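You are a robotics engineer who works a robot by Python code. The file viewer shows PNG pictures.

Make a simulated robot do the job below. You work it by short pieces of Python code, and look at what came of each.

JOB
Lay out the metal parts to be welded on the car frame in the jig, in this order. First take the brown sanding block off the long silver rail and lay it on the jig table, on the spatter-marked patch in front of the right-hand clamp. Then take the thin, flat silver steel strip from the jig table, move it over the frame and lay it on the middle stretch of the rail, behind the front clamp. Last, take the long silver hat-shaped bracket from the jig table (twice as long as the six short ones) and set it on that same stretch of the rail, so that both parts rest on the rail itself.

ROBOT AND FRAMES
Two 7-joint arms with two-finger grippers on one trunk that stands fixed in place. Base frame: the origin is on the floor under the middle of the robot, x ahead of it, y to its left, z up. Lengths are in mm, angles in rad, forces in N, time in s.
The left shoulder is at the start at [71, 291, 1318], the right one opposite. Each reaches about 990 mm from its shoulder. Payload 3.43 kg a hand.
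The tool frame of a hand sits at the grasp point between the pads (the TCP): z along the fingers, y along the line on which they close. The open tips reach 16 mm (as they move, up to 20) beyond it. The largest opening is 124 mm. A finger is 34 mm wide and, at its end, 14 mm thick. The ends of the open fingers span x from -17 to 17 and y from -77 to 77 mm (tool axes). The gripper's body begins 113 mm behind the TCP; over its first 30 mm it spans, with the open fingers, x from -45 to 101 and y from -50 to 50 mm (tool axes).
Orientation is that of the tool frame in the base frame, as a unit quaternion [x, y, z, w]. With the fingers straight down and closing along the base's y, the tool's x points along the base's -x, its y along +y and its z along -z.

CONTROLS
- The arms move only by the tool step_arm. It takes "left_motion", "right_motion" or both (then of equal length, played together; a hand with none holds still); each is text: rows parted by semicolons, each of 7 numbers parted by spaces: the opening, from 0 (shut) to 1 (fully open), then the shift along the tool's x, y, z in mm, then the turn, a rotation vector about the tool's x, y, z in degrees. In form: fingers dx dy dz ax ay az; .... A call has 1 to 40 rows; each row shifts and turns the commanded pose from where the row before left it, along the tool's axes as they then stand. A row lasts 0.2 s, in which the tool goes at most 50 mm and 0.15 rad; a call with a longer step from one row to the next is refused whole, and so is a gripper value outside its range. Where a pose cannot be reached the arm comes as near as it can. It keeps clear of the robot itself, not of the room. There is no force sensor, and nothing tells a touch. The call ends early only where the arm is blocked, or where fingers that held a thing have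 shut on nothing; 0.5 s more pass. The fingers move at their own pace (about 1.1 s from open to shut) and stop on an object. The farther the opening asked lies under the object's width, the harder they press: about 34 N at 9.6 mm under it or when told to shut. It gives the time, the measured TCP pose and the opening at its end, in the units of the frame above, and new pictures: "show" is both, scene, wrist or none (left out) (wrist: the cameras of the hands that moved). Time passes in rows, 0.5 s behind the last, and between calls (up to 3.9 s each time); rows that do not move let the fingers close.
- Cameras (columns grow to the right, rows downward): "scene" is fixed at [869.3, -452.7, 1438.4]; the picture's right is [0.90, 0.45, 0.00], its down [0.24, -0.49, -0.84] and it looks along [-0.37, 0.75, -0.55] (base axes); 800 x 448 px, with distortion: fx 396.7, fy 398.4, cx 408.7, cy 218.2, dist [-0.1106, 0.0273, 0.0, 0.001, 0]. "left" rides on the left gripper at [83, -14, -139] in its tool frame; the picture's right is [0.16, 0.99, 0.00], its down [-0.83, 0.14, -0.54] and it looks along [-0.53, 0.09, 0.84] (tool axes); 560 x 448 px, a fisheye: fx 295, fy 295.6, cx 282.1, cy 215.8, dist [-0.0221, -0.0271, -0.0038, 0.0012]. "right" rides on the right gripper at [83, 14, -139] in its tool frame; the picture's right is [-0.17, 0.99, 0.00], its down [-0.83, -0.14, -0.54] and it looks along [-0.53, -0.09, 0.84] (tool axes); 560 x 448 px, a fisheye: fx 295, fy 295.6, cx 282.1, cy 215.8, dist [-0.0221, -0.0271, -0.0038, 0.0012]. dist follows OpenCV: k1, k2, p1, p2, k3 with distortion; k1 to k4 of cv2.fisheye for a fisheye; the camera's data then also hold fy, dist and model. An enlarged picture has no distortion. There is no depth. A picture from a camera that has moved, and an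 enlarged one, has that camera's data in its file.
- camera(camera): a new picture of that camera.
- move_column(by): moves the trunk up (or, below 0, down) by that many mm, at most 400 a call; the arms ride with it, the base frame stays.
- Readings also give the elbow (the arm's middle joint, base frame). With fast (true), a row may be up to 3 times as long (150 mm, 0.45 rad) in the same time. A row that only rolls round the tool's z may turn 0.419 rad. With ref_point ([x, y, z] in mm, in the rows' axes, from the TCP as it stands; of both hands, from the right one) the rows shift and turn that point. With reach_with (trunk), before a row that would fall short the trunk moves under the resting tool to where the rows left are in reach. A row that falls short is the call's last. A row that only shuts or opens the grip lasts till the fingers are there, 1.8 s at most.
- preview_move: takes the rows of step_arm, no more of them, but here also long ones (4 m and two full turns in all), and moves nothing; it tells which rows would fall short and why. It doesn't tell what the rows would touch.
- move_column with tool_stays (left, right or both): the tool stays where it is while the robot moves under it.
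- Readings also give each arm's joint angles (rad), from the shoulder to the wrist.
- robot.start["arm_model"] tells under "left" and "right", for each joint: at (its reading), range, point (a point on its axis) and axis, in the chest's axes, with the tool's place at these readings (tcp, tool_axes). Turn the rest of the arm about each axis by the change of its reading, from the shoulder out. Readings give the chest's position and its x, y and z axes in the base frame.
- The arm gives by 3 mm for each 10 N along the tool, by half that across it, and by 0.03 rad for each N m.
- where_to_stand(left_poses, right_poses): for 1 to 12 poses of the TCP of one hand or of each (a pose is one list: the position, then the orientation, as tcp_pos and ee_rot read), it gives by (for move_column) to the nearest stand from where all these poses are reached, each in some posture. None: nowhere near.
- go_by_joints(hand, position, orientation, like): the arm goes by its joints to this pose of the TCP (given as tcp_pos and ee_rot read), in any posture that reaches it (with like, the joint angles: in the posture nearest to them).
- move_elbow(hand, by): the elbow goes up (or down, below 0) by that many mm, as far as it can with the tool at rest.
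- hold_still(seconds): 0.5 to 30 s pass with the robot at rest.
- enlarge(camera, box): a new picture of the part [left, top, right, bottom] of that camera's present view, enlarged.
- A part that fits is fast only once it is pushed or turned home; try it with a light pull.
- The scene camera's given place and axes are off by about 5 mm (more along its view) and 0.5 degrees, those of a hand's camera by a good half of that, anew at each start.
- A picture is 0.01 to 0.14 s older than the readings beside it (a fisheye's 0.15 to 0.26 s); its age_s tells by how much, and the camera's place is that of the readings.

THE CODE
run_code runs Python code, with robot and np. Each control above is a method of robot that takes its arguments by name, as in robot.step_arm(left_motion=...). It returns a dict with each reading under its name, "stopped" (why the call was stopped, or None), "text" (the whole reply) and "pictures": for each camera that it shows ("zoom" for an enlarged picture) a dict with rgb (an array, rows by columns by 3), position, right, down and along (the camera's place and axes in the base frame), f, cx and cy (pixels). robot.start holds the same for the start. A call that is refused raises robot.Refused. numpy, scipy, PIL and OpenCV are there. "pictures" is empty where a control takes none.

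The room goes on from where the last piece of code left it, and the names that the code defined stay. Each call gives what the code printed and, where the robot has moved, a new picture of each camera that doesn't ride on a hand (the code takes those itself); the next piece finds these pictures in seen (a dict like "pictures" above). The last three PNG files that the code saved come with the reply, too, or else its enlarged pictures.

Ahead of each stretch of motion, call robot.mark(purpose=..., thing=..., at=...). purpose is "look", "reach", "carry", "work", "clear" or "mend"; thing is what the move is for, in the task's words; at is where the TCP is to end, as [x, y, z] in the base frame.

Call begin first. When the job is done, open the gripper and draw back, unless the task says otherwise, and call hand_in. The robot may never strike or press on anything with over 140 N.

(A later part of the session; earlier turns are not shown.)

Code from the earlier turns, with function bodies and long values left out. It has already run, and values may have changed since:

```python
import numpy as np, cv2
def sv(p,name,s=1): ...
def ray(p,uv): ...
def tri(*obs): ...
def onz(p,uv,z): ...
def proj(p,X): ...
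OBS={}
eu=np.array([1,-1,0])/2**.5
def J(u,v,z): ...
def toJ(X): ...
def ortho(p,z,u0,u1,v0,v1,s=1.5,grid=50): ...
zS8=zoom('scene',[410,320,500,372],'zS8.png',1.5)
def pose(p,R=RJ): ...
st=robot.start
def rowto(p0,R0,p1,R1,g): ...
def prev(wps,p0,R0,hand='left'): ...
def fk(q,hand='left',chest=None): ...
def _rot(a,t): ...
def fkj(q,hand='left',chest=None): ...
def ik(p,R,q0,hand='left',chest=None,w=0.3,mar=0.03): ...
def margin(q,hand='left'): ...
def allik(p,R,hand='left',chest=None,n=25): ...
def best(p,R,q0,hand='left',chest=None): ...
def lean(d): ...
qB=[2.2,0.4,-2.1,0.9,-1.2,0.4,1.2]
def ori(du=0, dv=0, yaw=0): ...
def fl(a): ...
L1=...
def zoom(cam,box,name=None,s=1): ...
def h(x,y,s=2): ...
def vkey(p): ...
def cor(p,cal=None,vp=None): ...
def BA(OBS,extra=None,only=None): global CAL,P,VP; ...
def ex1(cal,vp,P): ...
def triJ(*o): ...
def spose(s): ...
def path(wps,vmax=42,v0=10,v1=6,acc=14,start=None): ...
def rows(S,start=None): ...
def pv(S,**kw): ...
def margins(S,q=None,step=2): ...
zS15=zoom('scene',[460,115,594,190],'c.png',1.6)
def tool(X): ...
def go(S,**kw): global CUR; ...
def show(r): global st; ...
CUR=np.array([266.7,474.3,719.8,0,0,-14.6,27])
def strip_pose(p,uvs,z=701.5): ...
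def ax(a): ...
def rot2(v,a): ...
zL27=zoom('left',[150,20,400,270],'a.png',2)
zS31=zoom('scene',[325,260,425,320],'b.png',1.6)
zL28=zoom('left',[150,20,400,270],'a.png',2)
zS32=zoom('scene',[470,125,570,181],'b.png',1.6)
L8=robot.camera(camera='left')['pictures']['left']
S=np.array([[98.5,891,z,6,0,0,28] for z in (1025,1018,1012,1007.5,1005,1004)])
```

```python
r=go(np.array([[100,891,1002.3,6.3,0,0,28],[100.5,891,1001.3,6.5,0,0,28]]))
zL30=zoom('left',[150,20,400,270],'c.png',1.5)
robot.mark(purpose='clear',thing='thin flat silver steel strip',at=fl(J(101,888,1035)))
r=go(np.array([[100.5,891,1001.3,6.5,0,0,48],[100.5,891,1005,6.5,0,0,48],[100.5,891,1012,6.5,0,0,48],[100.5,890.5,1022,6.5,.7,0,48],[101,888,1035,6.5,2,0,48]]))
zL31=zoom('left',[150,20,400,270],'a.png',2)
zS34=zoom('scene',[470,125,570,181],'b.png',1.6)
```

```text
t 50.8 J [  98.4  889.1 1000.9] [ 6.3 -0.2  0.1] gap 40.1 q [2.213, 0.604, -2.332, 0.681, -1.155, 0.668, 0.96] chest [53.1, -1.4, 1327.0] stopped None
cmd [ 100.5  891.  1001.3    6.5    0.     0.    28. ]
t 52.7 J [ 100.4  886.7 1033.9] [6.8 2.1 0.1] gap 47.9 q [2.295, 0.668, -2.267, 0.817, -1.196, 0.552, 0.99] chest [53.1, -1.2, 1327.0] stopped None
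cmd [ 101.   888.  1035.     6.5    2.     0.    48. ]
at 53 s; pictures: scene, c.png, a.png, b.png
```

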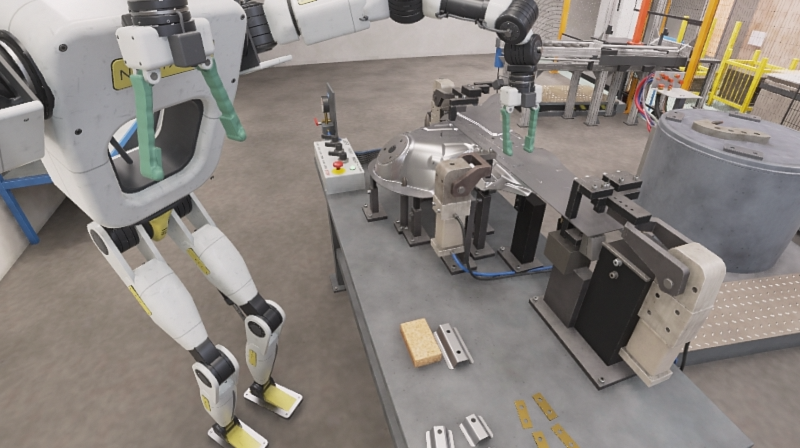

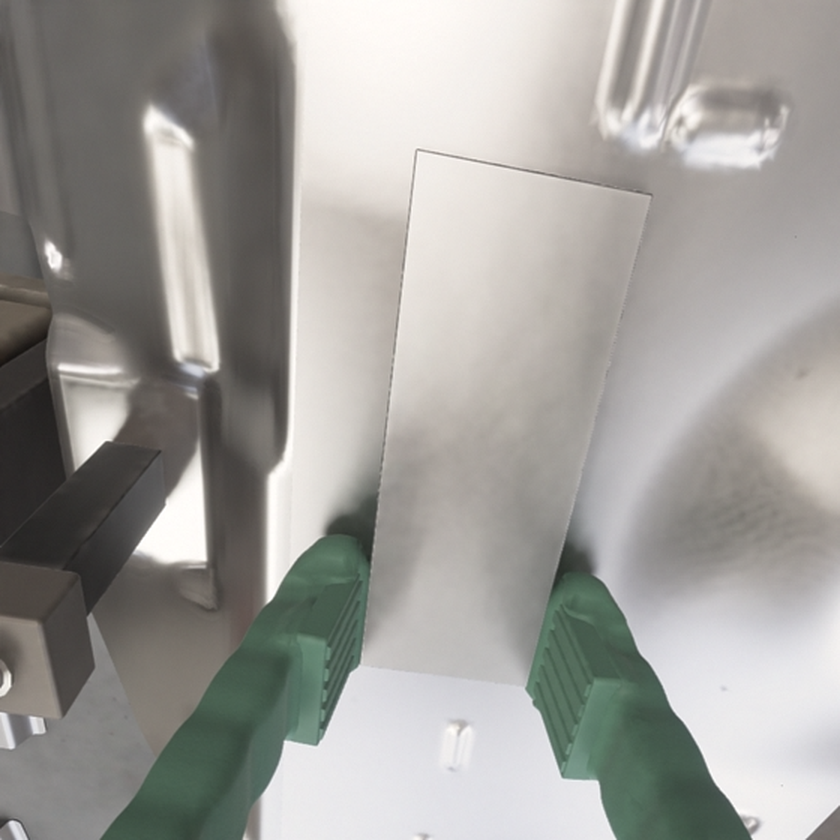

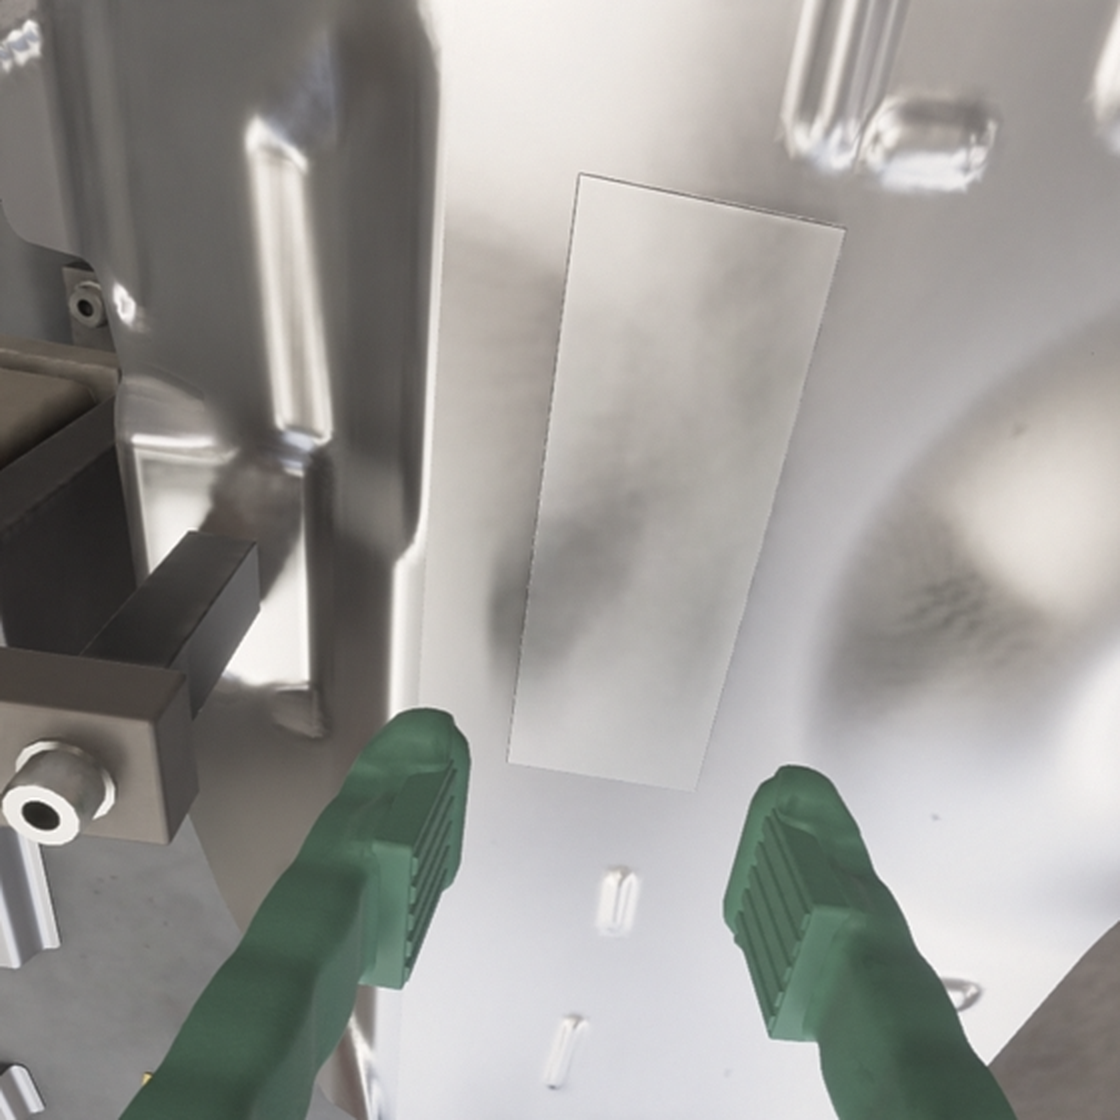

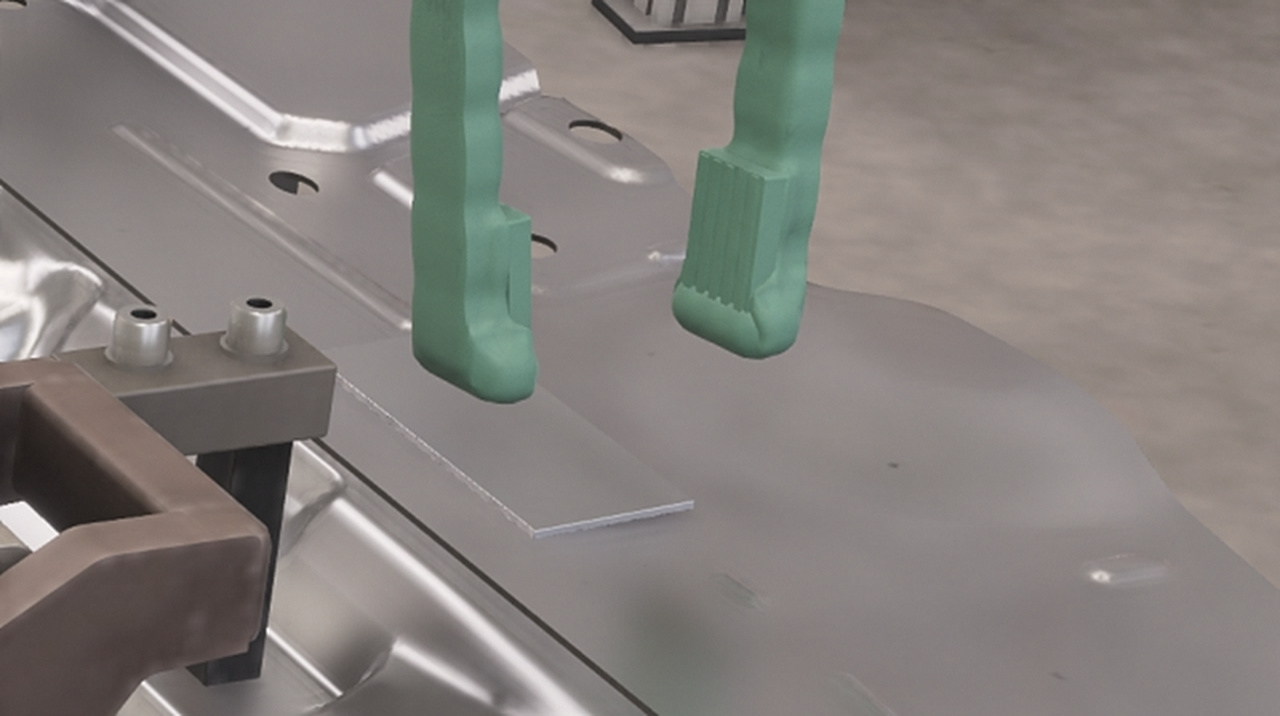

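```python
for o in [((zL31,h(507,762)),(zS34,h(534,532,1.6))),((zL31,h(696,792)),(zS34,h(693,502,1.6)))]: print(triJ(*o))
c,a=strip_pose(zL31,[h(580,175),h(846,230),h(696,792),h(507,762)],983.5)
zS35=zoom('scene',[390,310,490,375],'b.png',1.5)
zR12=zoom('right',[370,140,440,210])
sv(np.vstack([np.hstack([ortho(zS35,z,310,480,470,620,3.5,10) for z in (701.5,729)]),np.hstack([ortho(zS35,z,310,480,470,620,3.5,10) for z in (722,711)])]),'o1.png')
# hat profile on its right end face (u=464)
def onu(p,uv,u):
    o,d=ray(cor(p),uv);return toJ(o+d*(u-o@eu)/(d@eu))
for uv in [(545,630),(572,623),(583,605),(618,545),(632,534),(750,501),(762,506),(785,555)]: print(onu(zS8,h(*uv,1.5),464))
S=path([[112,850,1090,8,6,0,46],[200,720,1115,11,4,0,44],[340,610,1060,15,1,0,42],[408,584,900,18,0,0,40],[415,583,765,18,0,0,39]],v0=8,v1=4,acc=6,vmax=40)
margins(np.vstack([S,[415,582,726,18,0,0,39]]),step=3);pv(np.vstack([S,[415,582,726,18,0,0,39]]))
for s in ([176,897,1008,18,0,0],[176,897,1040,18,0,0]): print(best(*spose(s),qB)[1])
```

```text
(array([112.3, 869. , 983.5]), [0.4, 0.4])
(array([112.2, 909. , 985.1]), [0.0, 0.0])
[[ 11.5 868.7 983.5]
 [ 11.6 909.1 983.5]
 [113.2 909.4 983.5]
 [112.  868.6 983.5]] [ 62.1 888.9 983.5] 0.0763931466595011 [100.5  40.3 101.6  40.8]
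[464.  555.5 702.5]
[464.  560.6 702.2]
[464.  562.4 706.5]
[464.  567.9 720.6]
[464.  570.4 722.5]
[464.  592.9 722.2]
[464.  595.4 719.8]
[464.  601.5 703.9]
[np.float64(0.28), np.float64(0.29), np.float64(0.32), np.float64(0.4), np.float64(0.49), np.float64(0.56), np.float64(0.58), np.float64(0.51), np.float64(0.47), np.float64(0.39)]
27 every row is in reach
0.29216402837299743
0.2848930209115242
at 53 s; pictures: scene, b.png, o1.png
```

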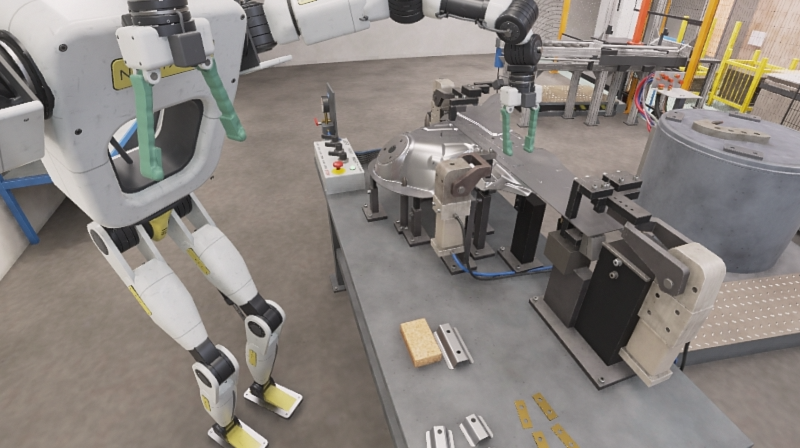

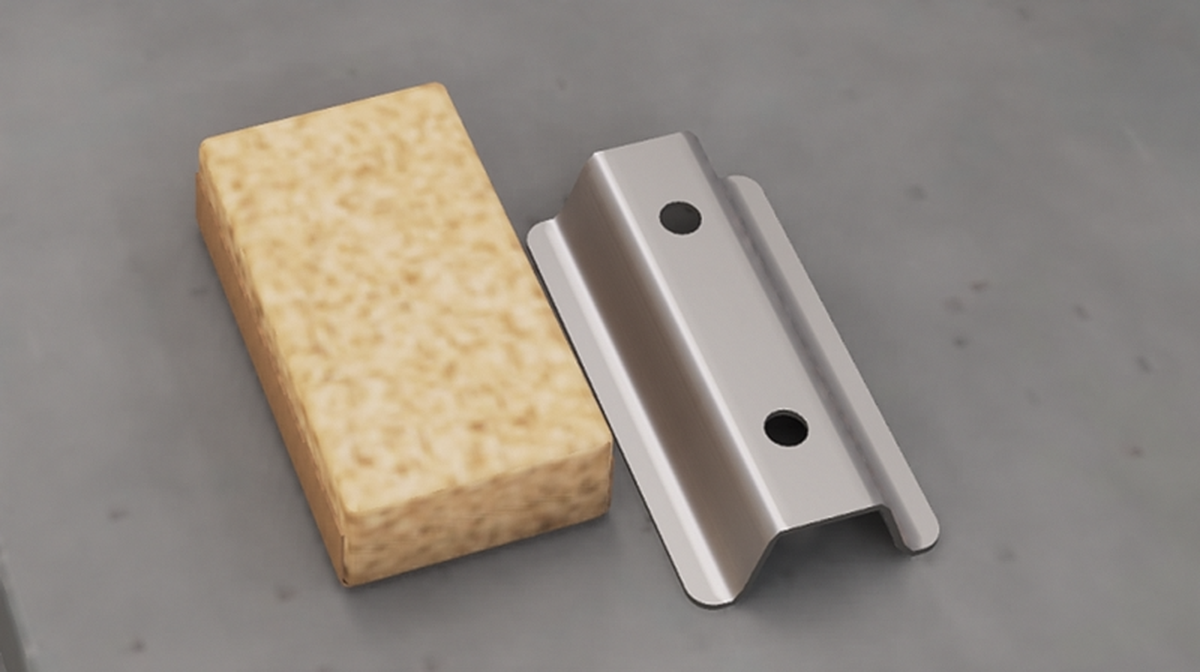

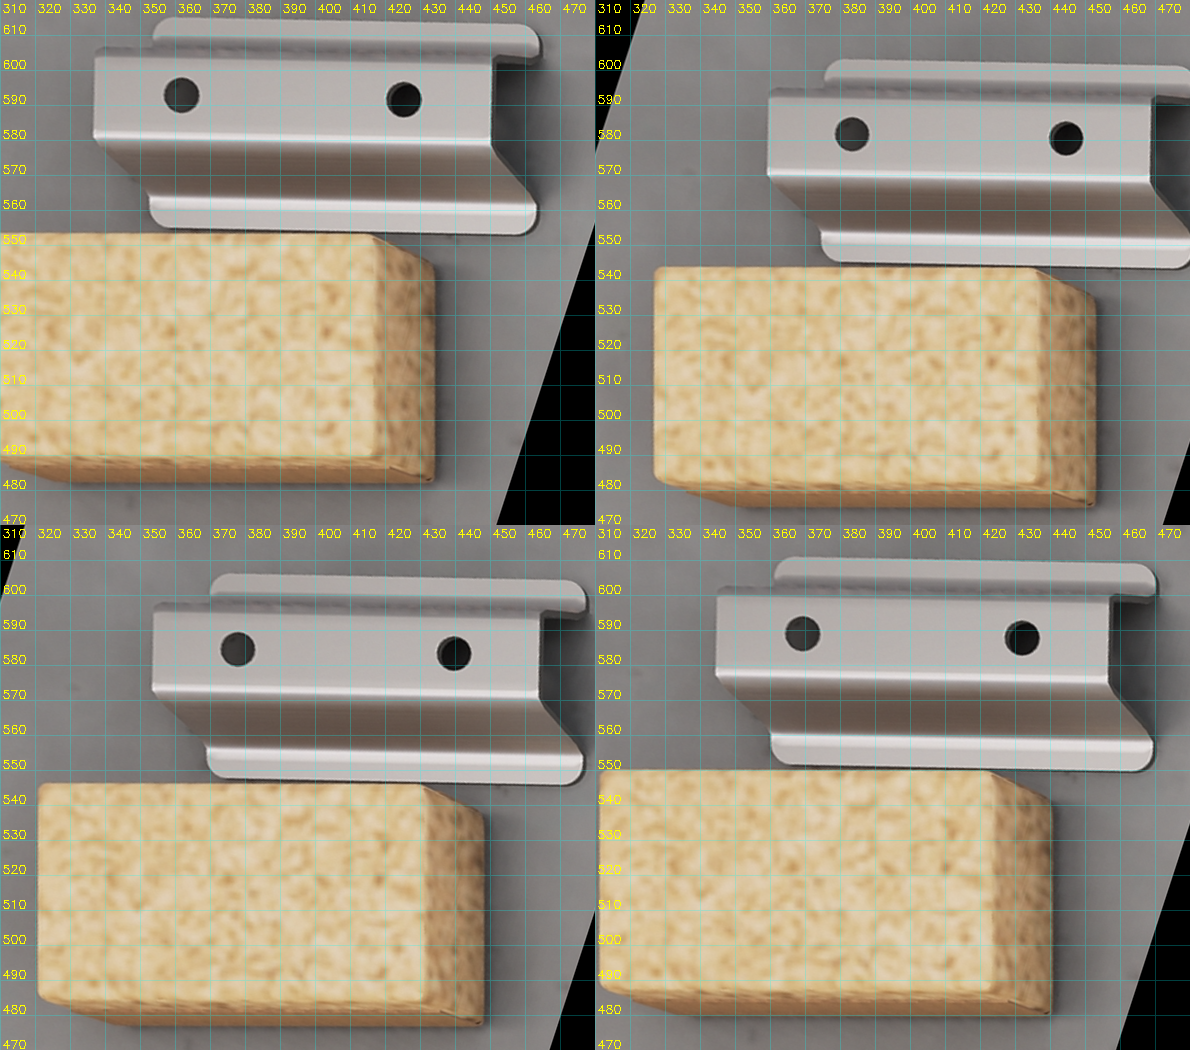

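```python
S=path([[112,850,1090,8,6,0,48],[200,720,1115,11,4,0,48],[340,610,1060,15,1,0,48],[408,588,900,18,0,-1,48],[415,587,762,18,0,-1,48]],v0=8,v1=4,acc=6,vmax=40)
robot.mark(purpose='reach',thing='long silver hat-shaped bracket',at=fl(J(415,586,726)))
r=go(S)
zL32=zoom('left',[150,20,400,270],'a.png',2)
zS36=zoom('scene',[395,300,495,372],'b.png',1.6)
```

```text
t 58.3 J [415.4 585.1 761.5] [18.1 -0.1 -0.8] gap 47.9 q [1.768, 0.175, -2.033, 0.916, -0.705, 0.082, 1.625] chest [53.5, -1.1, 1327.1] stopped None
cmd [415. 587. 762.  18.   0.  -1.  48.]
at 58 s; pictures: scene, a.png, b.png
```

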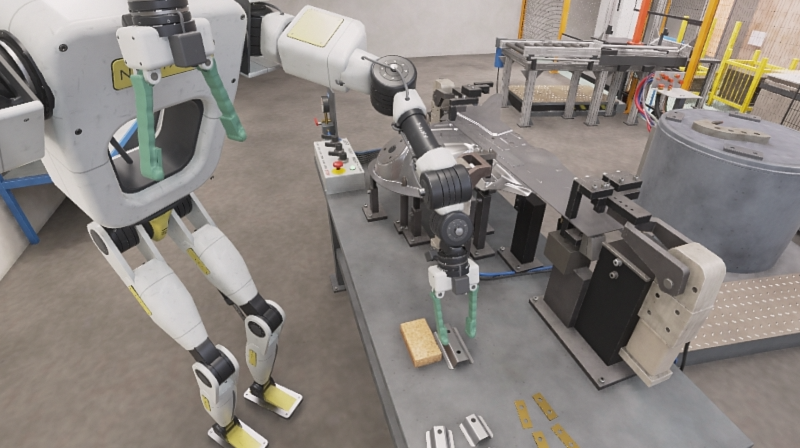

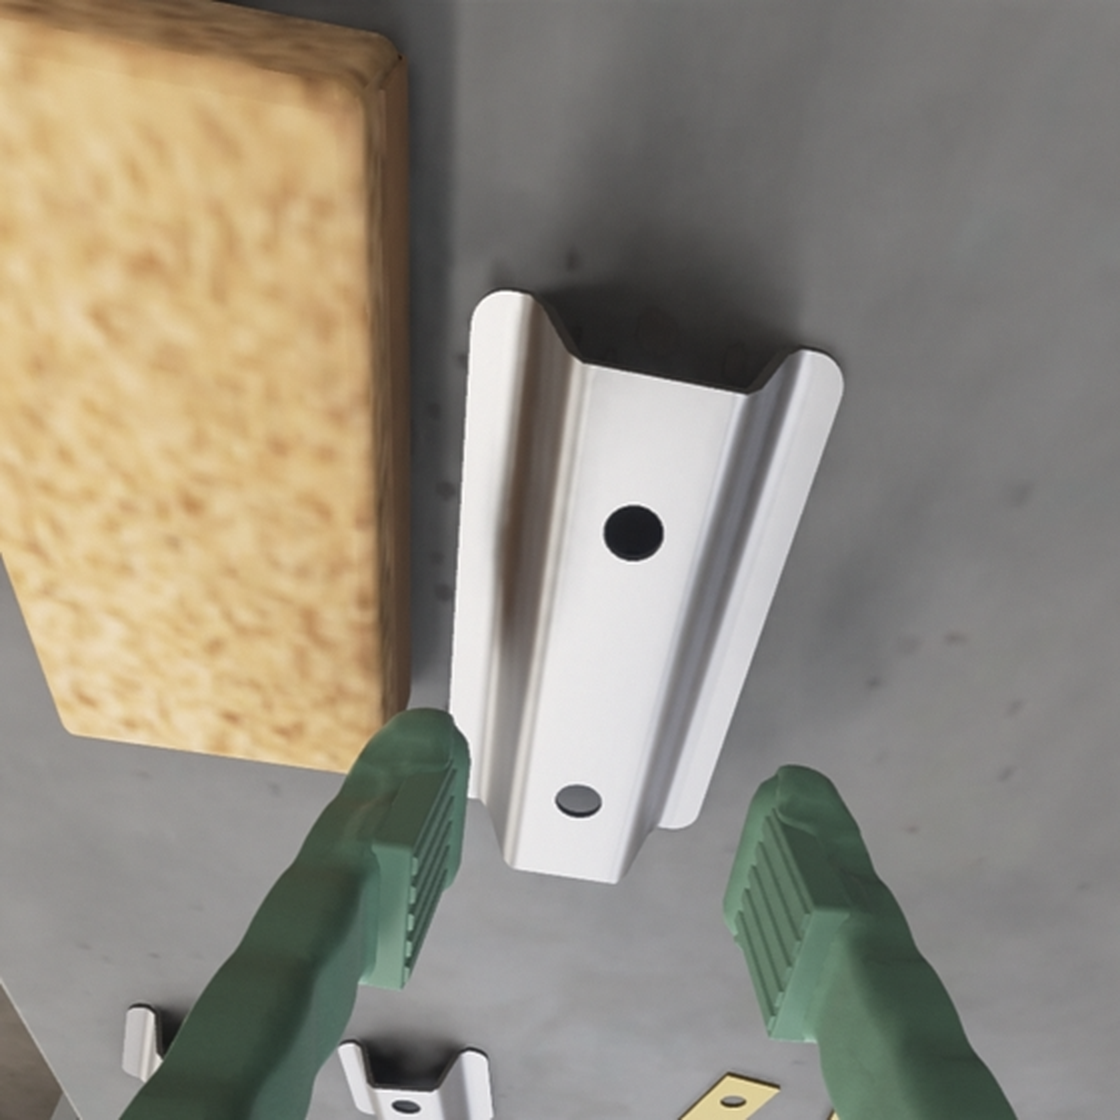

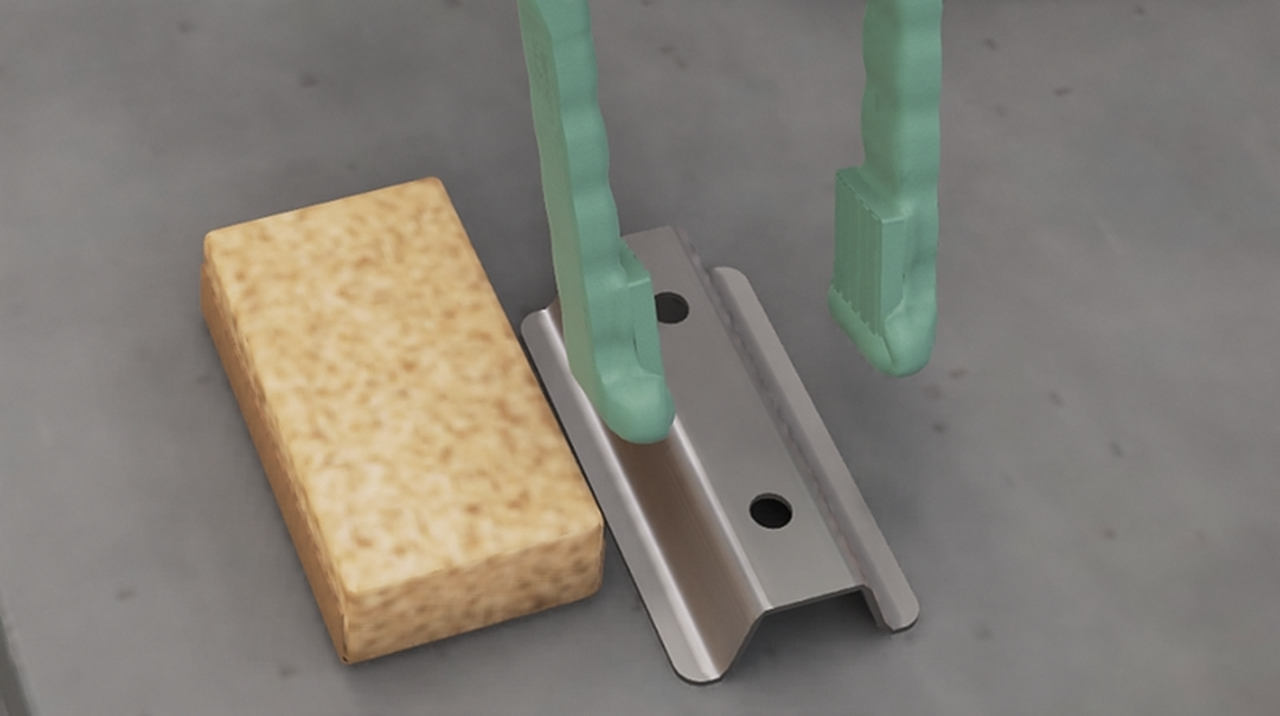

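```python
H=np.array([toJ(onz(cor(zL32),uv,722.2)) for uv in [h(633.5,533),h(578.5,801)]]);c=H.mean(0);a=np.degrees(np.arctan2(*(H[1]-H[0])[[1,0]]))
blk=[toJ(onz(cor(zL32),uv,701)) for uv in [h(408,70),h(410,690)]]
m=toJ(np.array(st['left_tcp_pos']));print(H,c,a,blk,m)
g=CUR[:2]+(c[:2]+[6.5,2]-m[:2]);print(g)
assert np.abs(g-CUR[:2]).max()<5
S=np.array([[*g,z,18,0,-1,45] for z in (757,750,742,735,730,727,726)])
robot.mark(purpose='reach',thing='long silver hat-shaped bracket',at=fl(J(*S[-1,:3])))
S=np.vstack([S,[*g,726,18,0,-1,18]])
r=go(S)
zL33=zoom('left',[150,50,400,300],'a.png',2)
zS37=zoom('scene',[395,300,495,372],'b.png',1.6)
```

```text
[[378.8 583.3 722.2]
 [440.7 582.1 722.2]] [409.8 582.7 722.2] -1.1406620625443284 [array([330.1, 543.8, 701. ]), array([435.5, 543.3, 701. ])] [415.4 585.1 761.5]
[415.8 586.6]
t 60.8 J [416.  585.8 726.7] [18.1  0.  -0.8] gap 35.1 q [1.696, 0.122, -2.046, 0.777, -0.665, 0.12, 1.576] chest [52.6, -1.1, 1327.2] stopped None
cmd [415.8 586.6 726.   18.    0.   -1.   18. ]
at 61 s; pictures: scene, a.png, b.png
```

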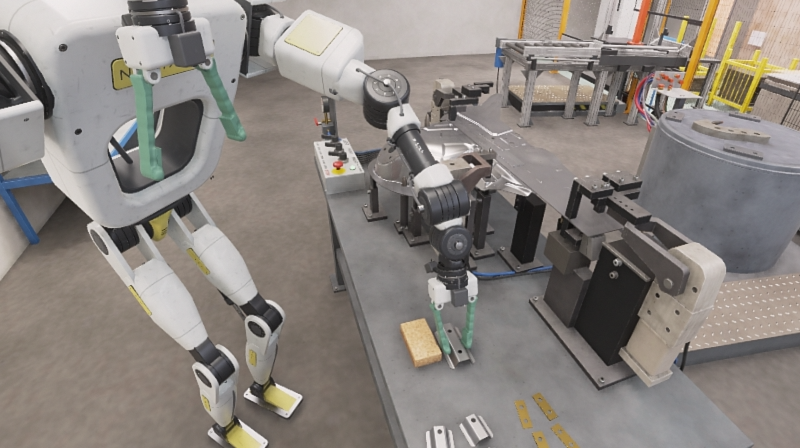

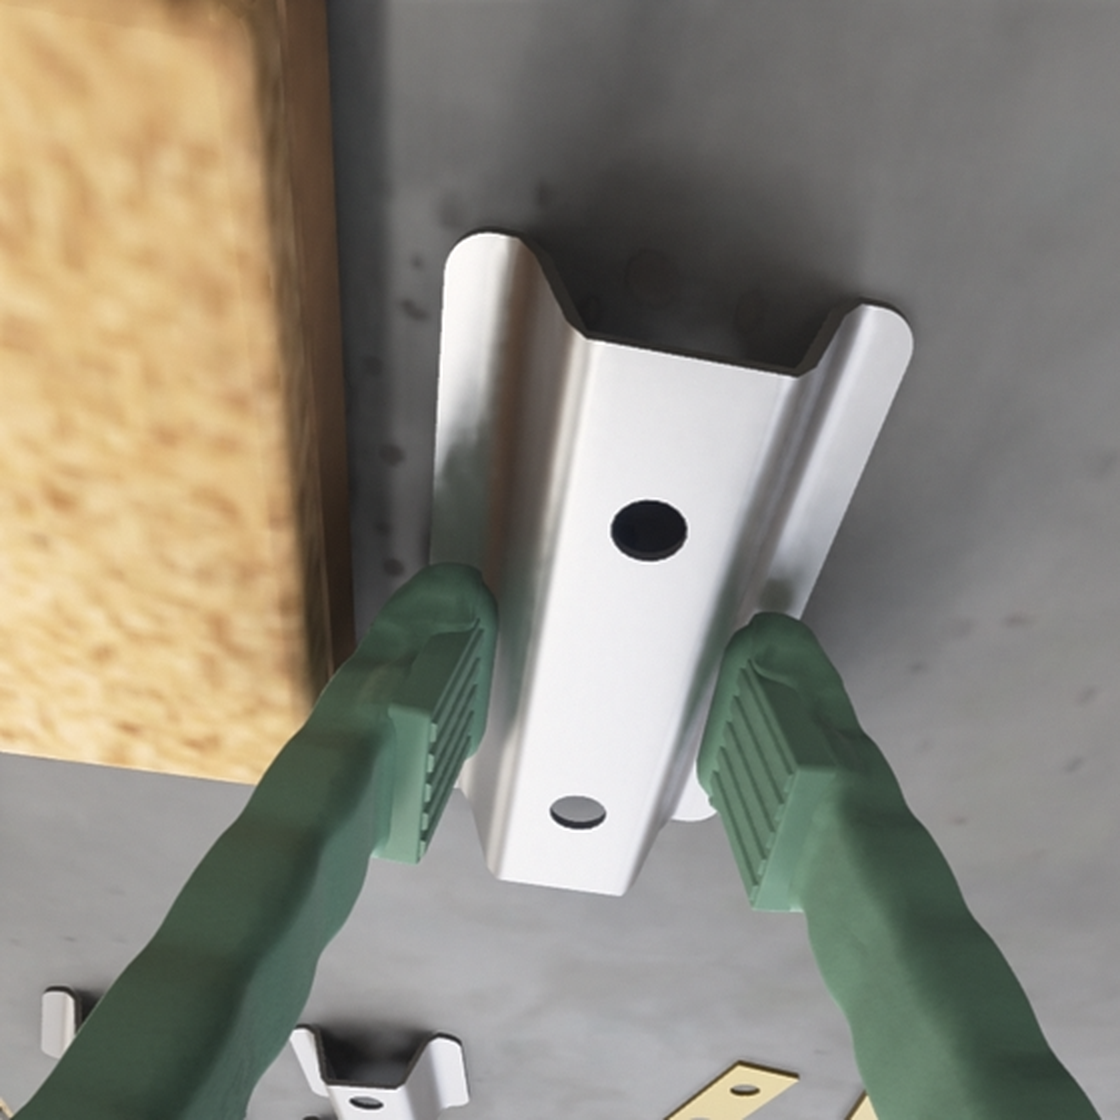

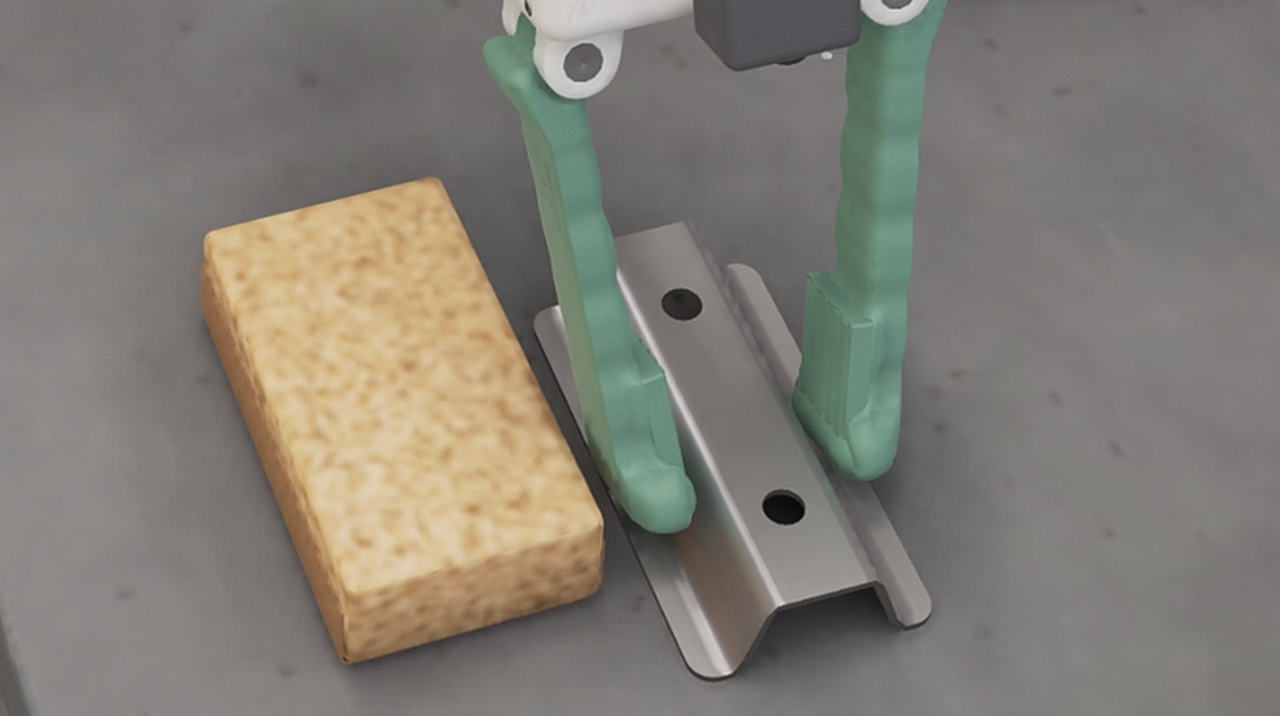

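```python
robot.mark(purpose='carry',thing='long silver hat-shaped bracket',at=fl(J(179,897,1008)))
S=path([[415.8,588,745,18,0,-1,18],[413,590,790,18,0,-1,18]],v0=3,v1=10,acc=3,vmax=18)
r=go(S)
zL34=zoom('left',[150,50,400,300],'a.png',2)
zS38=zoom('scene',[395,300,495,372],'b.png',1.6)
zR13=zoom('right',[370,140,460,230],'c.png',1.6)
```

```text
t 61.9 J [415.3 586.5 754.4] [18.2  0.1 -0.9] gap 17.6 q [1.761, 0.166, -2.056, 0.895, -0.682, 0.096, 1.628] chest [53.1, -0.9, 1326.6] stopped stopped in row 4 (left hand): the held thing left the tool; the commanded pose is now the measured one
cmd [415.3 586.5 754.4  18.2   0.1  -0.9  18. ]
at 62 s; pictures: scene, a.png, b.png, c.png
```

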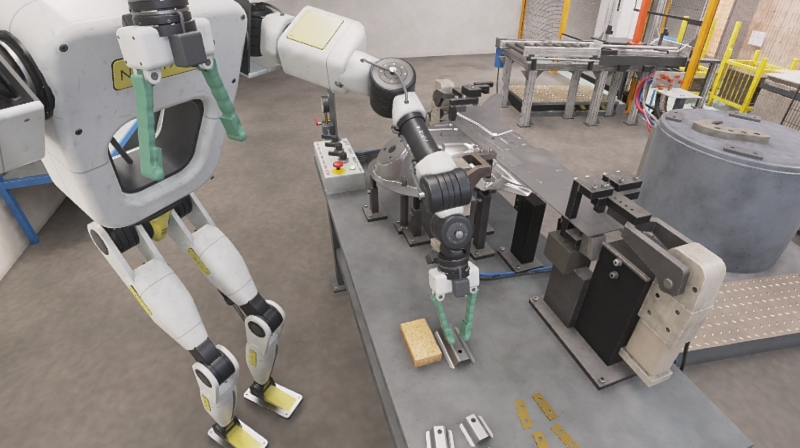

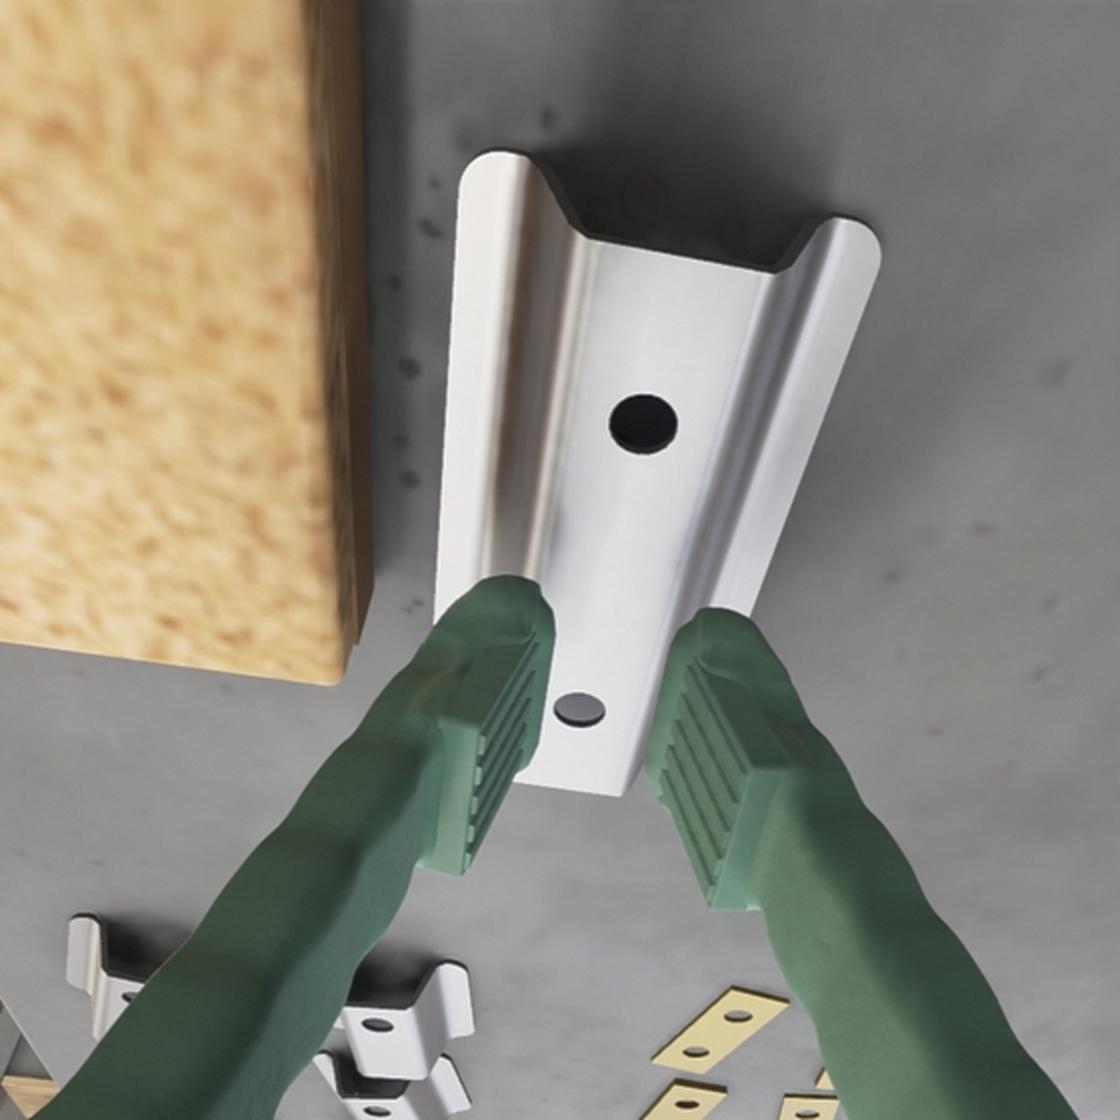

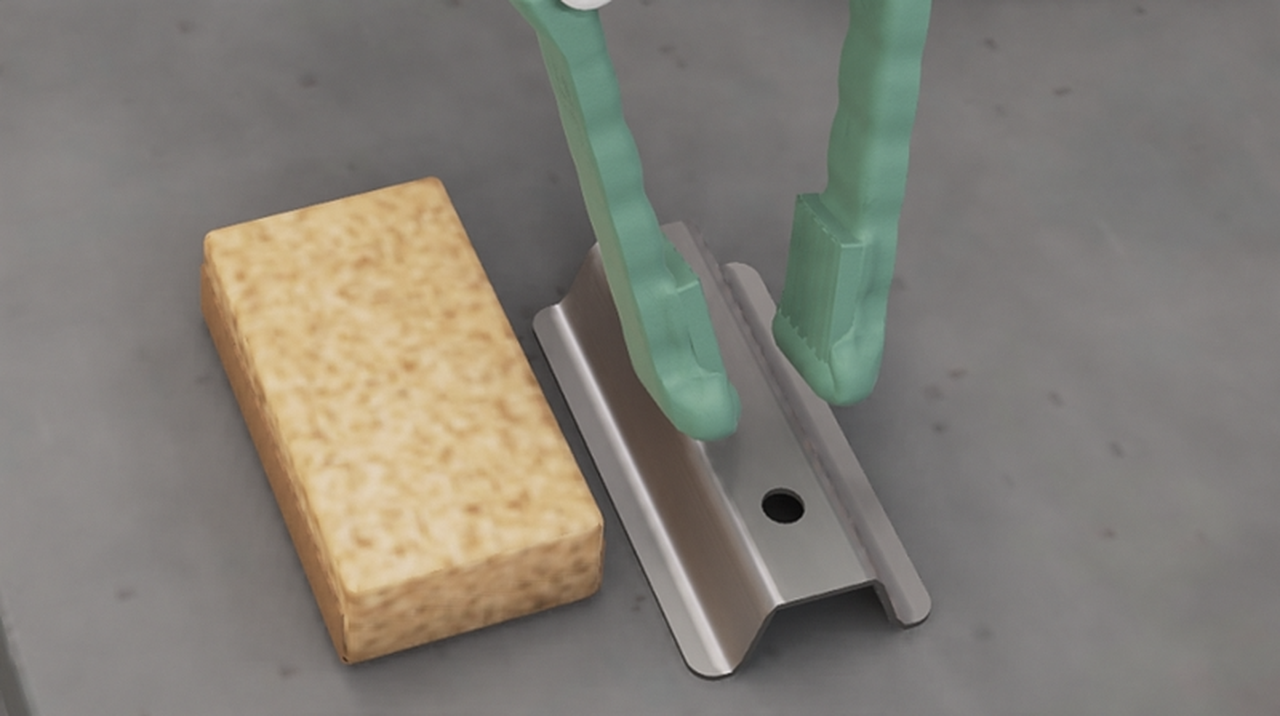

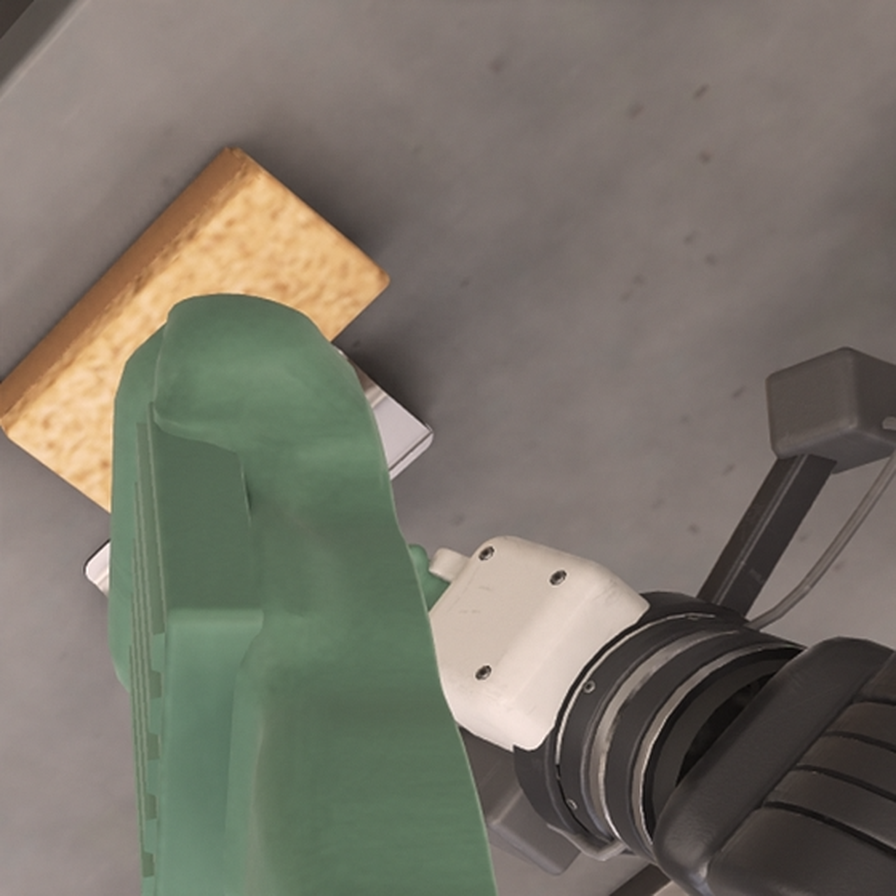

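```python
H=np.array([toJ(onz(cor(zL34),uv,722.2)) for uv in [h(643.5,424),h(579.5,710)]]);print(H,H.mean(0),np.degrees(np.arctan2(*(H[1]-H[0])[[1,0]])))
print('ends',[toJ(onz(cor(zL34),uv,722.2)) for uv in [h(590,239),h(772,273),h(520,782),h(620,796)]])
print('ends',[toJ(onz(cor(zL32),uv,722.2)) for uv in [h(586,364),h(747,394),h(512,870),h(615,883)]])
qN=[1.4,-0.1,-0.2,0.5,-0.2,-1.5,1.3]
for n,s in [('brk',[410,586,725,0,0,89]),('brkUp',[410,586,770,0,0,89]),('brkUp2',[410,586,820,0,0,89]),('up',[390,590,930,0,0,89]),('up2',[340,640,1070,5,5,89]),('via',[260,760,1100,5,8,90]),('Tup',[175,890,1060,2,5,90]),('Tup0',[172,897,1035,0,0,90]),('T',[172,897,1007,0,0,90])]:
    for q0 in (qN,np.array(qB)-[0,0,0,0,0,0,1.57]):
        s2=list(s);
        if q0 is not qN: s2[5]-=180
        q,m,e=best(*spose(s2),q0);print(n,q.round(2).tolist(),round(m,2),round(e,1),toJ(fkj(q)[2][3]),toJ(fkj(q)[2][4]))
for s in ([410,586,725,0,0,89],[172,897,1007,0,0,90],[172,885,1007,3,0,90]):
    print(robot.where_to_stand(left_poses=[pose(*spose(s))])['text'])
pv(np.array([[410,586,770,0,0,-91,124],[410,586,725,0,0,-91,124]]))
pv(np.array([[340,640,1070,5,5,-90,124],[175,890,1060,5,10,-90,124],[172,897,1007,0,0,-90,124]]))
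```

```text
[[380.1 587.4 722.2]
 [444.3 586.1 722.2]] [412.2 586.8 722.2] -1.1657396606764923
ends [array([354.8, 576. , 722.2]), array([355.2, 600. , 722.2]), array([469.2, 576.6, 722.2]), array([469.6, 598.1, 722.2])]
ends [array([354.5, 572.4, 722.2]), array([354.8, 595.8, 722.2]), array([465.5, 569.9, 722.2]), array([465.2, 593.6, 722.2])]
brk [1.38, -0.21, -0.15, 0.27, -0.0, -1.22, 1.03] 0.12 0.0 [ 131.   423.1 1121.1] [344.8 548.  997.4]
brk [1.61, -0.24, -3.15, 0.19, -0.15, 0.98, 0.87] -0.59 0.0 [ 143.5  423.3 1140.9] [ 358.4  544.1 1015. ]
brkUp [1.31, -0.14, -0.2, 0.56, -0.45, -1.42, 1.45] 0.26 0.0 [ 105.1  433.4 1095.9] [ 331.   577.8 1027.1]
brkUp [1.74, -0.24, -2.69, 0.31, -0.75, 0.8, 0.28] -0.13 0.0 [ 165.3  426.6 1188.3] [ 393.3  531.  1071.1]
brkUp2 [1.37, -0.12, -0.15, 0.6, -0.85, -1.51, 1.8] 0.28 0.0 [ 108.4  449.2 1113.6] [ 332.3  605.9 1070.2]
brkUp2 [1.85, -0.17, -2.36, 0.44, -1.02, 0.58, 0.05] 0.2 0.0 [ 166.4  451.8 1234.7] [ 407.1  542.1 1132.2]
up [1.23, -0.17, -0.17, 1.15, -0.0, -1.95, 1.0] 0.06 0.0 [  98.6  411.5 1073.1] [ 326.4  551.  1145.3]
up [2.13, 0.03, -2.21, 0.93, -1.11, 0.46, 0.17] 0.36 0.0 [ 126.6  518.2 1343.3] [ 383.5  555.1 1247. ]
up2 [1.4, -0.07, -0.2, 1.29, -0.0, -2.25, 0.94] -0.25 0.0 [ 101.9  465.5 1121.5] [ 305.6  586.9 1264.2]
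up2 [2.4, 0.27, -2.21, 1.14, -1.11, 0.63, 0.11] 0.35 0.0 [  43.6  562.5 1442.6] [ 307.1  620.4 1381. ]
via [2.14, 0.14, -0.28, -0.14, -1.55, -1.47, 2.16] -0.09 0.0 [  79.2  552.3 1396.6] [ 229.8  782.  1362.9]
via [2.41, 0.4, -2.3, 0.93, -1.2, 0.74, -0.24] 0.27 0.0 [  -4.3  589.9 1439.3] [ 229.7  733.9 1406.4]
Tup [1.8, 0.33, 0.16, 0.39, -0.78, -1.83, 1.19] 0.18 0.0 [   8.5  602.  1270.9] [ 122.6  853.5 1288.9]
Tup [2.22, 0.32, -2.85, 0.42, -0.84, 1.23, -0.29] -0.29 0.0 [  25.3  594.3 1361.4] [ 172.6  827.1 1335.1]
Tup0 [1.73, 0.34, 0.24, 0.46, -0.65, -1.8, 1.03] 0.21 0.0 [   0.2  601.3 1244.7] [ 104.8  856.9 1262.2]
Tup0 [2.15, 0.27, -2.97, 0.37, -0.73, 1.26, -0.17] -0.4 0.0 [  38.3  589.2 1338. ] [ 184.6  821.7 1304.9]
T [1.66, 0.32, 0.22, 0.51, -0.52, -1.77, 0.92] 0.24 0.0 [   1.3  594.8 1221. ] [ 109.5  849.1 1236.4]
T [2.1, 0.28, -2.95, 0.35, -0.7, 1.23, -0.15] -0.38 0.0 [  38.4  589.7 1318.4] [ 183.2  822.2 1278.8]
by: -300.0
by: -200.0
by: -100.0
2 every row is in reach
3 left hand would fall short: row 2, 3 (row 2: joint 3 at its end (1 is at the shoulder); short by 51.0 mm and 0.017 rad; another posture of the arm reaches the last pose; with reach_with the robot looks for a place from which the rows are in reach)
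at 62 s; pictures: scene
```

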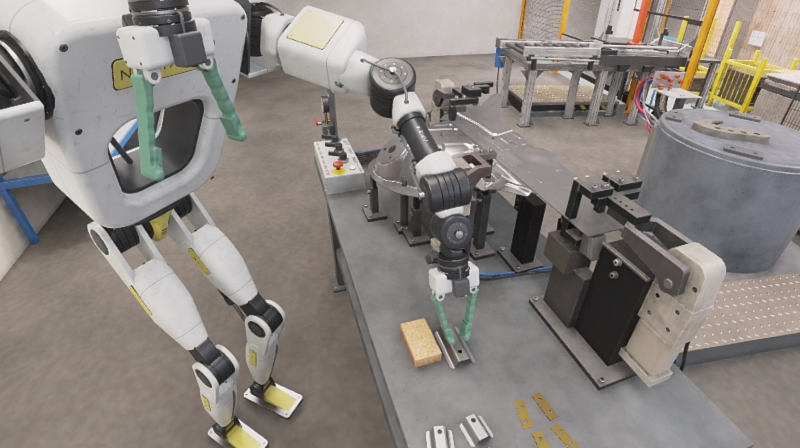

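```python
def swivel(q,p,R,steps=80):
    q=ik(p,R,q,w=.05)[0];out=[];prev_=None
    for i in range(steps):
        Jm=fkj(q)[3];nv=np.linalg.svd(Jm)[2][-1]
        if prev_ is None:
            if fkj(q+.01*nv)[2][3][2]>fkj(q)[2][3][2]: nv=-nv
        elif nv@prev_<0: nv=-nv
        prev_=nv;q,e,a=ik(p,R,q+.08*nv,w=.05,mar=0);out.append((q,e))
    return out
sw=swivel(np.array(st['left_joint angles']),*spose(CUR),60);print(st['left_elbow'])
for q,e in sw[::4]: print(q.round(2).tolist(),round(e,1),round(margin(q),2),toJ(fkj(q)[2][3]))
zs=[fkj(q)[2][3][2] for q,e in sw];qlow=sw[int(np.argmin(zs))][0]
def trace(S,q,step=3):
    for i,s in enumerate(S):
        q,e,a=ik(*spose(s),q,w=.05)
        if i%step==0 or i==len(S)-1: print(s[:6],q.round(2).tolist(),round(e,1),round(margin(q),2),round(best(*spose(s),q)[1],2),toJ(fkj(q)[2][3]))
    return q
Sa=path([[411,586,768,10,0,45,100],[409,586,757,3,0,89,124],[409,586,725,3,0,89,124]],vmax=45)
q=trace(Sa,qlow)
Sb=path([[407,587,770,4,0,89,100],[385,600,920,14,6,89,100],[335,660,1075,18,16,89,100],[255,770,1100,12,18,90,100],[182,885,1065,5,7,90,100],[172,897,1030,3,0,90,100],[172,897,1007,3,0,90,100]],start=Sa[-1])
q=trace(Sb,q,2)
```

```text
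[438.1, 324.3, 1206.7]
[1.74, 0.17, -2.0, 0.88, -0.71, 0.07, 1.59] 0.0 0.56 [  77.5  540.6 1201.8]
[1.67, 0.19, -1.79, 0.84, -0.82, -0.03, 1.43] 0.0 0.59 [  68.3  538.9 1181.4]
[1.59, 0.2, -1.57, 0.8, -0.91, -0.15, 1.27] 0.0 0.56 [  60.9  534.1 1161.2]
[1.52, 0.19, -1.34, 0.77, -0.97, -0.29, 1.12] 0.0 0.5 [  55.   526.9 1141.8]
[1.45, 0.18, -1.12, 0.75, -1.01, -0.45, 0.97] 0.0 0.46 [  50.   517.6 1123. ]
[1.38, 0.16, -0.9, 0.74, -1.02, -0.6, 0.82] 0.0 0.45 [  45.9  506.2 1104.5]
[1.31, 0.12, -0.69, 0.75, -1.01, -0.76, 0.67] 0.0 0.46 [  42.5  492.  1086.1]
[1.24, 0.08, -0.48, 0.77, -0.96, -0.92, 0.5] 0.0 0.48 [  40.4  474.5 1067.9]
[1.17, 0.03, -0.31, 0.82, -0.88, -1.06, 0.31] 0.0 0.43 [  40.   453.6 1050.8]
[1.11, -0.03, -0.17, 0.87, -0.75, -1.17, 0.1] 0.0 0.37 [  41.6  430.5 1036.3]
[1.07, -0.08, -0.07, 0.92, -0.58, -1.25, -0.12] 0.0 0.32 [  45.2  407.7 1025.8]
[1.04, -0.14, -0.01, 0.96, -0.38, -1.3, -0.35] 0.0 0.27 [  50.6  387.6 1019.9]
[1.02, -0.18, 0.03, 0.99, -0.17, -1.33, -0.58] 0.0 0.22 [  58.   371.1 1018.3]
[1.02, -0.23, 0.06, 0.99, 0.05, -1.33, -0.8] 0.0 0.17 [  67.7  358.1 1020.6]
[1.03, -0.27, 0.1, 0.98, 0.26, -1.32, -1.03] 0.0 0.13 [  79.9  348.4 1026.9]
[415.  586.5 756.1  17.7   0.1   1.5] [1.02, -0.18, 0.01, 1.0, -0.14, -1.33, -0.55] 0.0 0.22 0.41 [  57.6  369.7 1017.4]
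[413.1 586.2 764.2  14.6   0.   18.6] [1.02, -0.18, -0.13, 1.03, 0.07, -1.37, -0.34] 0.0 0.22 0.42 [  59.3  367.5 1017.9]
[411.4 586.  767.8  11.2   0.   38.2] [1.07, -0.19, -0.24, 0.96, 0.3, -1.4, -0.12] 0.0 0.21 0.39 [  73.2  371.8 1030. ]
[410.3 586.  766.7   7.9   0.   57.9] [1.14, -0.22, -0.26, 0.82, 0.47, -1.41, 0.1] 0.0 0.18 0.34 [  96.3  376.  1051.8]
[409.5 586.  762.5   4.8   0.   77.3] [1.23, -0.27, -0.2, 0.63, 0.57, -1.37, 0.32] 0.0 0.14 0.3 [ 121.2  380.8 1080.1]
[409.  586.  749.4   3.    0.   89. ] [1.3, -0.28, -0.12, 0.49, 0.53, -1.3, 0.54] 0.0 0.12 0.27 [ 132.7  388.9 1098.8]
[409. 586. 725.   3.   0.  89.] [1.29, -0.22, -0.2, 0.44, 0.14, -1.28, 0.92] 0.0 0.18 0.21 [ 120.6  404.9 1093.6]
[408.5 586.2 741.4   3.3   0.   89. ] [1.25, -0.23, -0.2, 0.55, 0.26, -1.35, 0.81] 0.0 0.17 0.26 [ 116.1  396.3 1082.9]
[403.2 588.9 811.2   6.2   0.7  89. ] [1.21, -0.21, -0.36, 0.82, 0.62, -1.58, 0.55] 0.0 0.19 0.32 [ 107.5  390.2 1069.9]
[390.5 596.3 891.9  12.5   4.5  89. ] [1.29, -0.1, -0.71, 0.98, 0.89, -1.86, 0.46] 0.0 0.15 0.16 [  99.2  427.7 1084.9]
[374.3 610.2 971.   15.7   8.9  89. ] [1.31, -0.07, -0.48, 1.16, 0.0, -1.98, 1.12] 16.9 0.03 -0.03 [  91.6  444.7 1089.9]
[ 353.2  636.7 1045.5   17.5   13.9   89. ] [1.53, -0.09, -0.49, 0.87, 0.0, -1.98, 1.03] 59.1 0.03 -0.19 [ 127.8  468.6 1165.1]
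[ 312.1  690.  1087.4   16.9   17.    89.3] [1.89, -0.25, -0.84, 0.06, 1.44, -1.98, -0.41] 26.2 0.03 -0.25 [ 186.8  432.7 1293. ]
[ 264.8  755.8 1099.5   12.9   18.    90. ] [1.92, -0.11, -0.78, 0.06, 1.38, -1.98, -0.49] 15.0 0.03 -0.06 [ 159.9  478.2 1305.3]
[ 220.7  824.3 1092.9    9.1   15.5   90. ] [1.93, 0.02, -0.58, 0.1, 1.28, -1.86, -0.51] 0.0 0.07 0.06 [ 123.8  522.3 1311.6]
[ 183.   883.7 1066.3    5.1    7.3   90. ] [1.92, 0.16, -0.2, 0.13, 0.98, -1.64, -0.34] 0.0 0.1 0.17 [  76.6  564.3 1314.3]
[ 172.1  896.9 1032.1    3.     0.    90. ] [1.86, 0.21, -0.0, 0.2, 0.99, -1.58, -0.41] 0.0 0.17 0.22 [  54.1  578.9 1291.7]
[ 172.  897. 1007.    3.    0.   90.] [1.82, 0.21, 0.04, 0.22, 0.96, -1.54, -0.38] 0.0 0.19 0.25 [  52.5  578.1 1275.1]
at 62 s; pictures: none, as the robot has not moved
```

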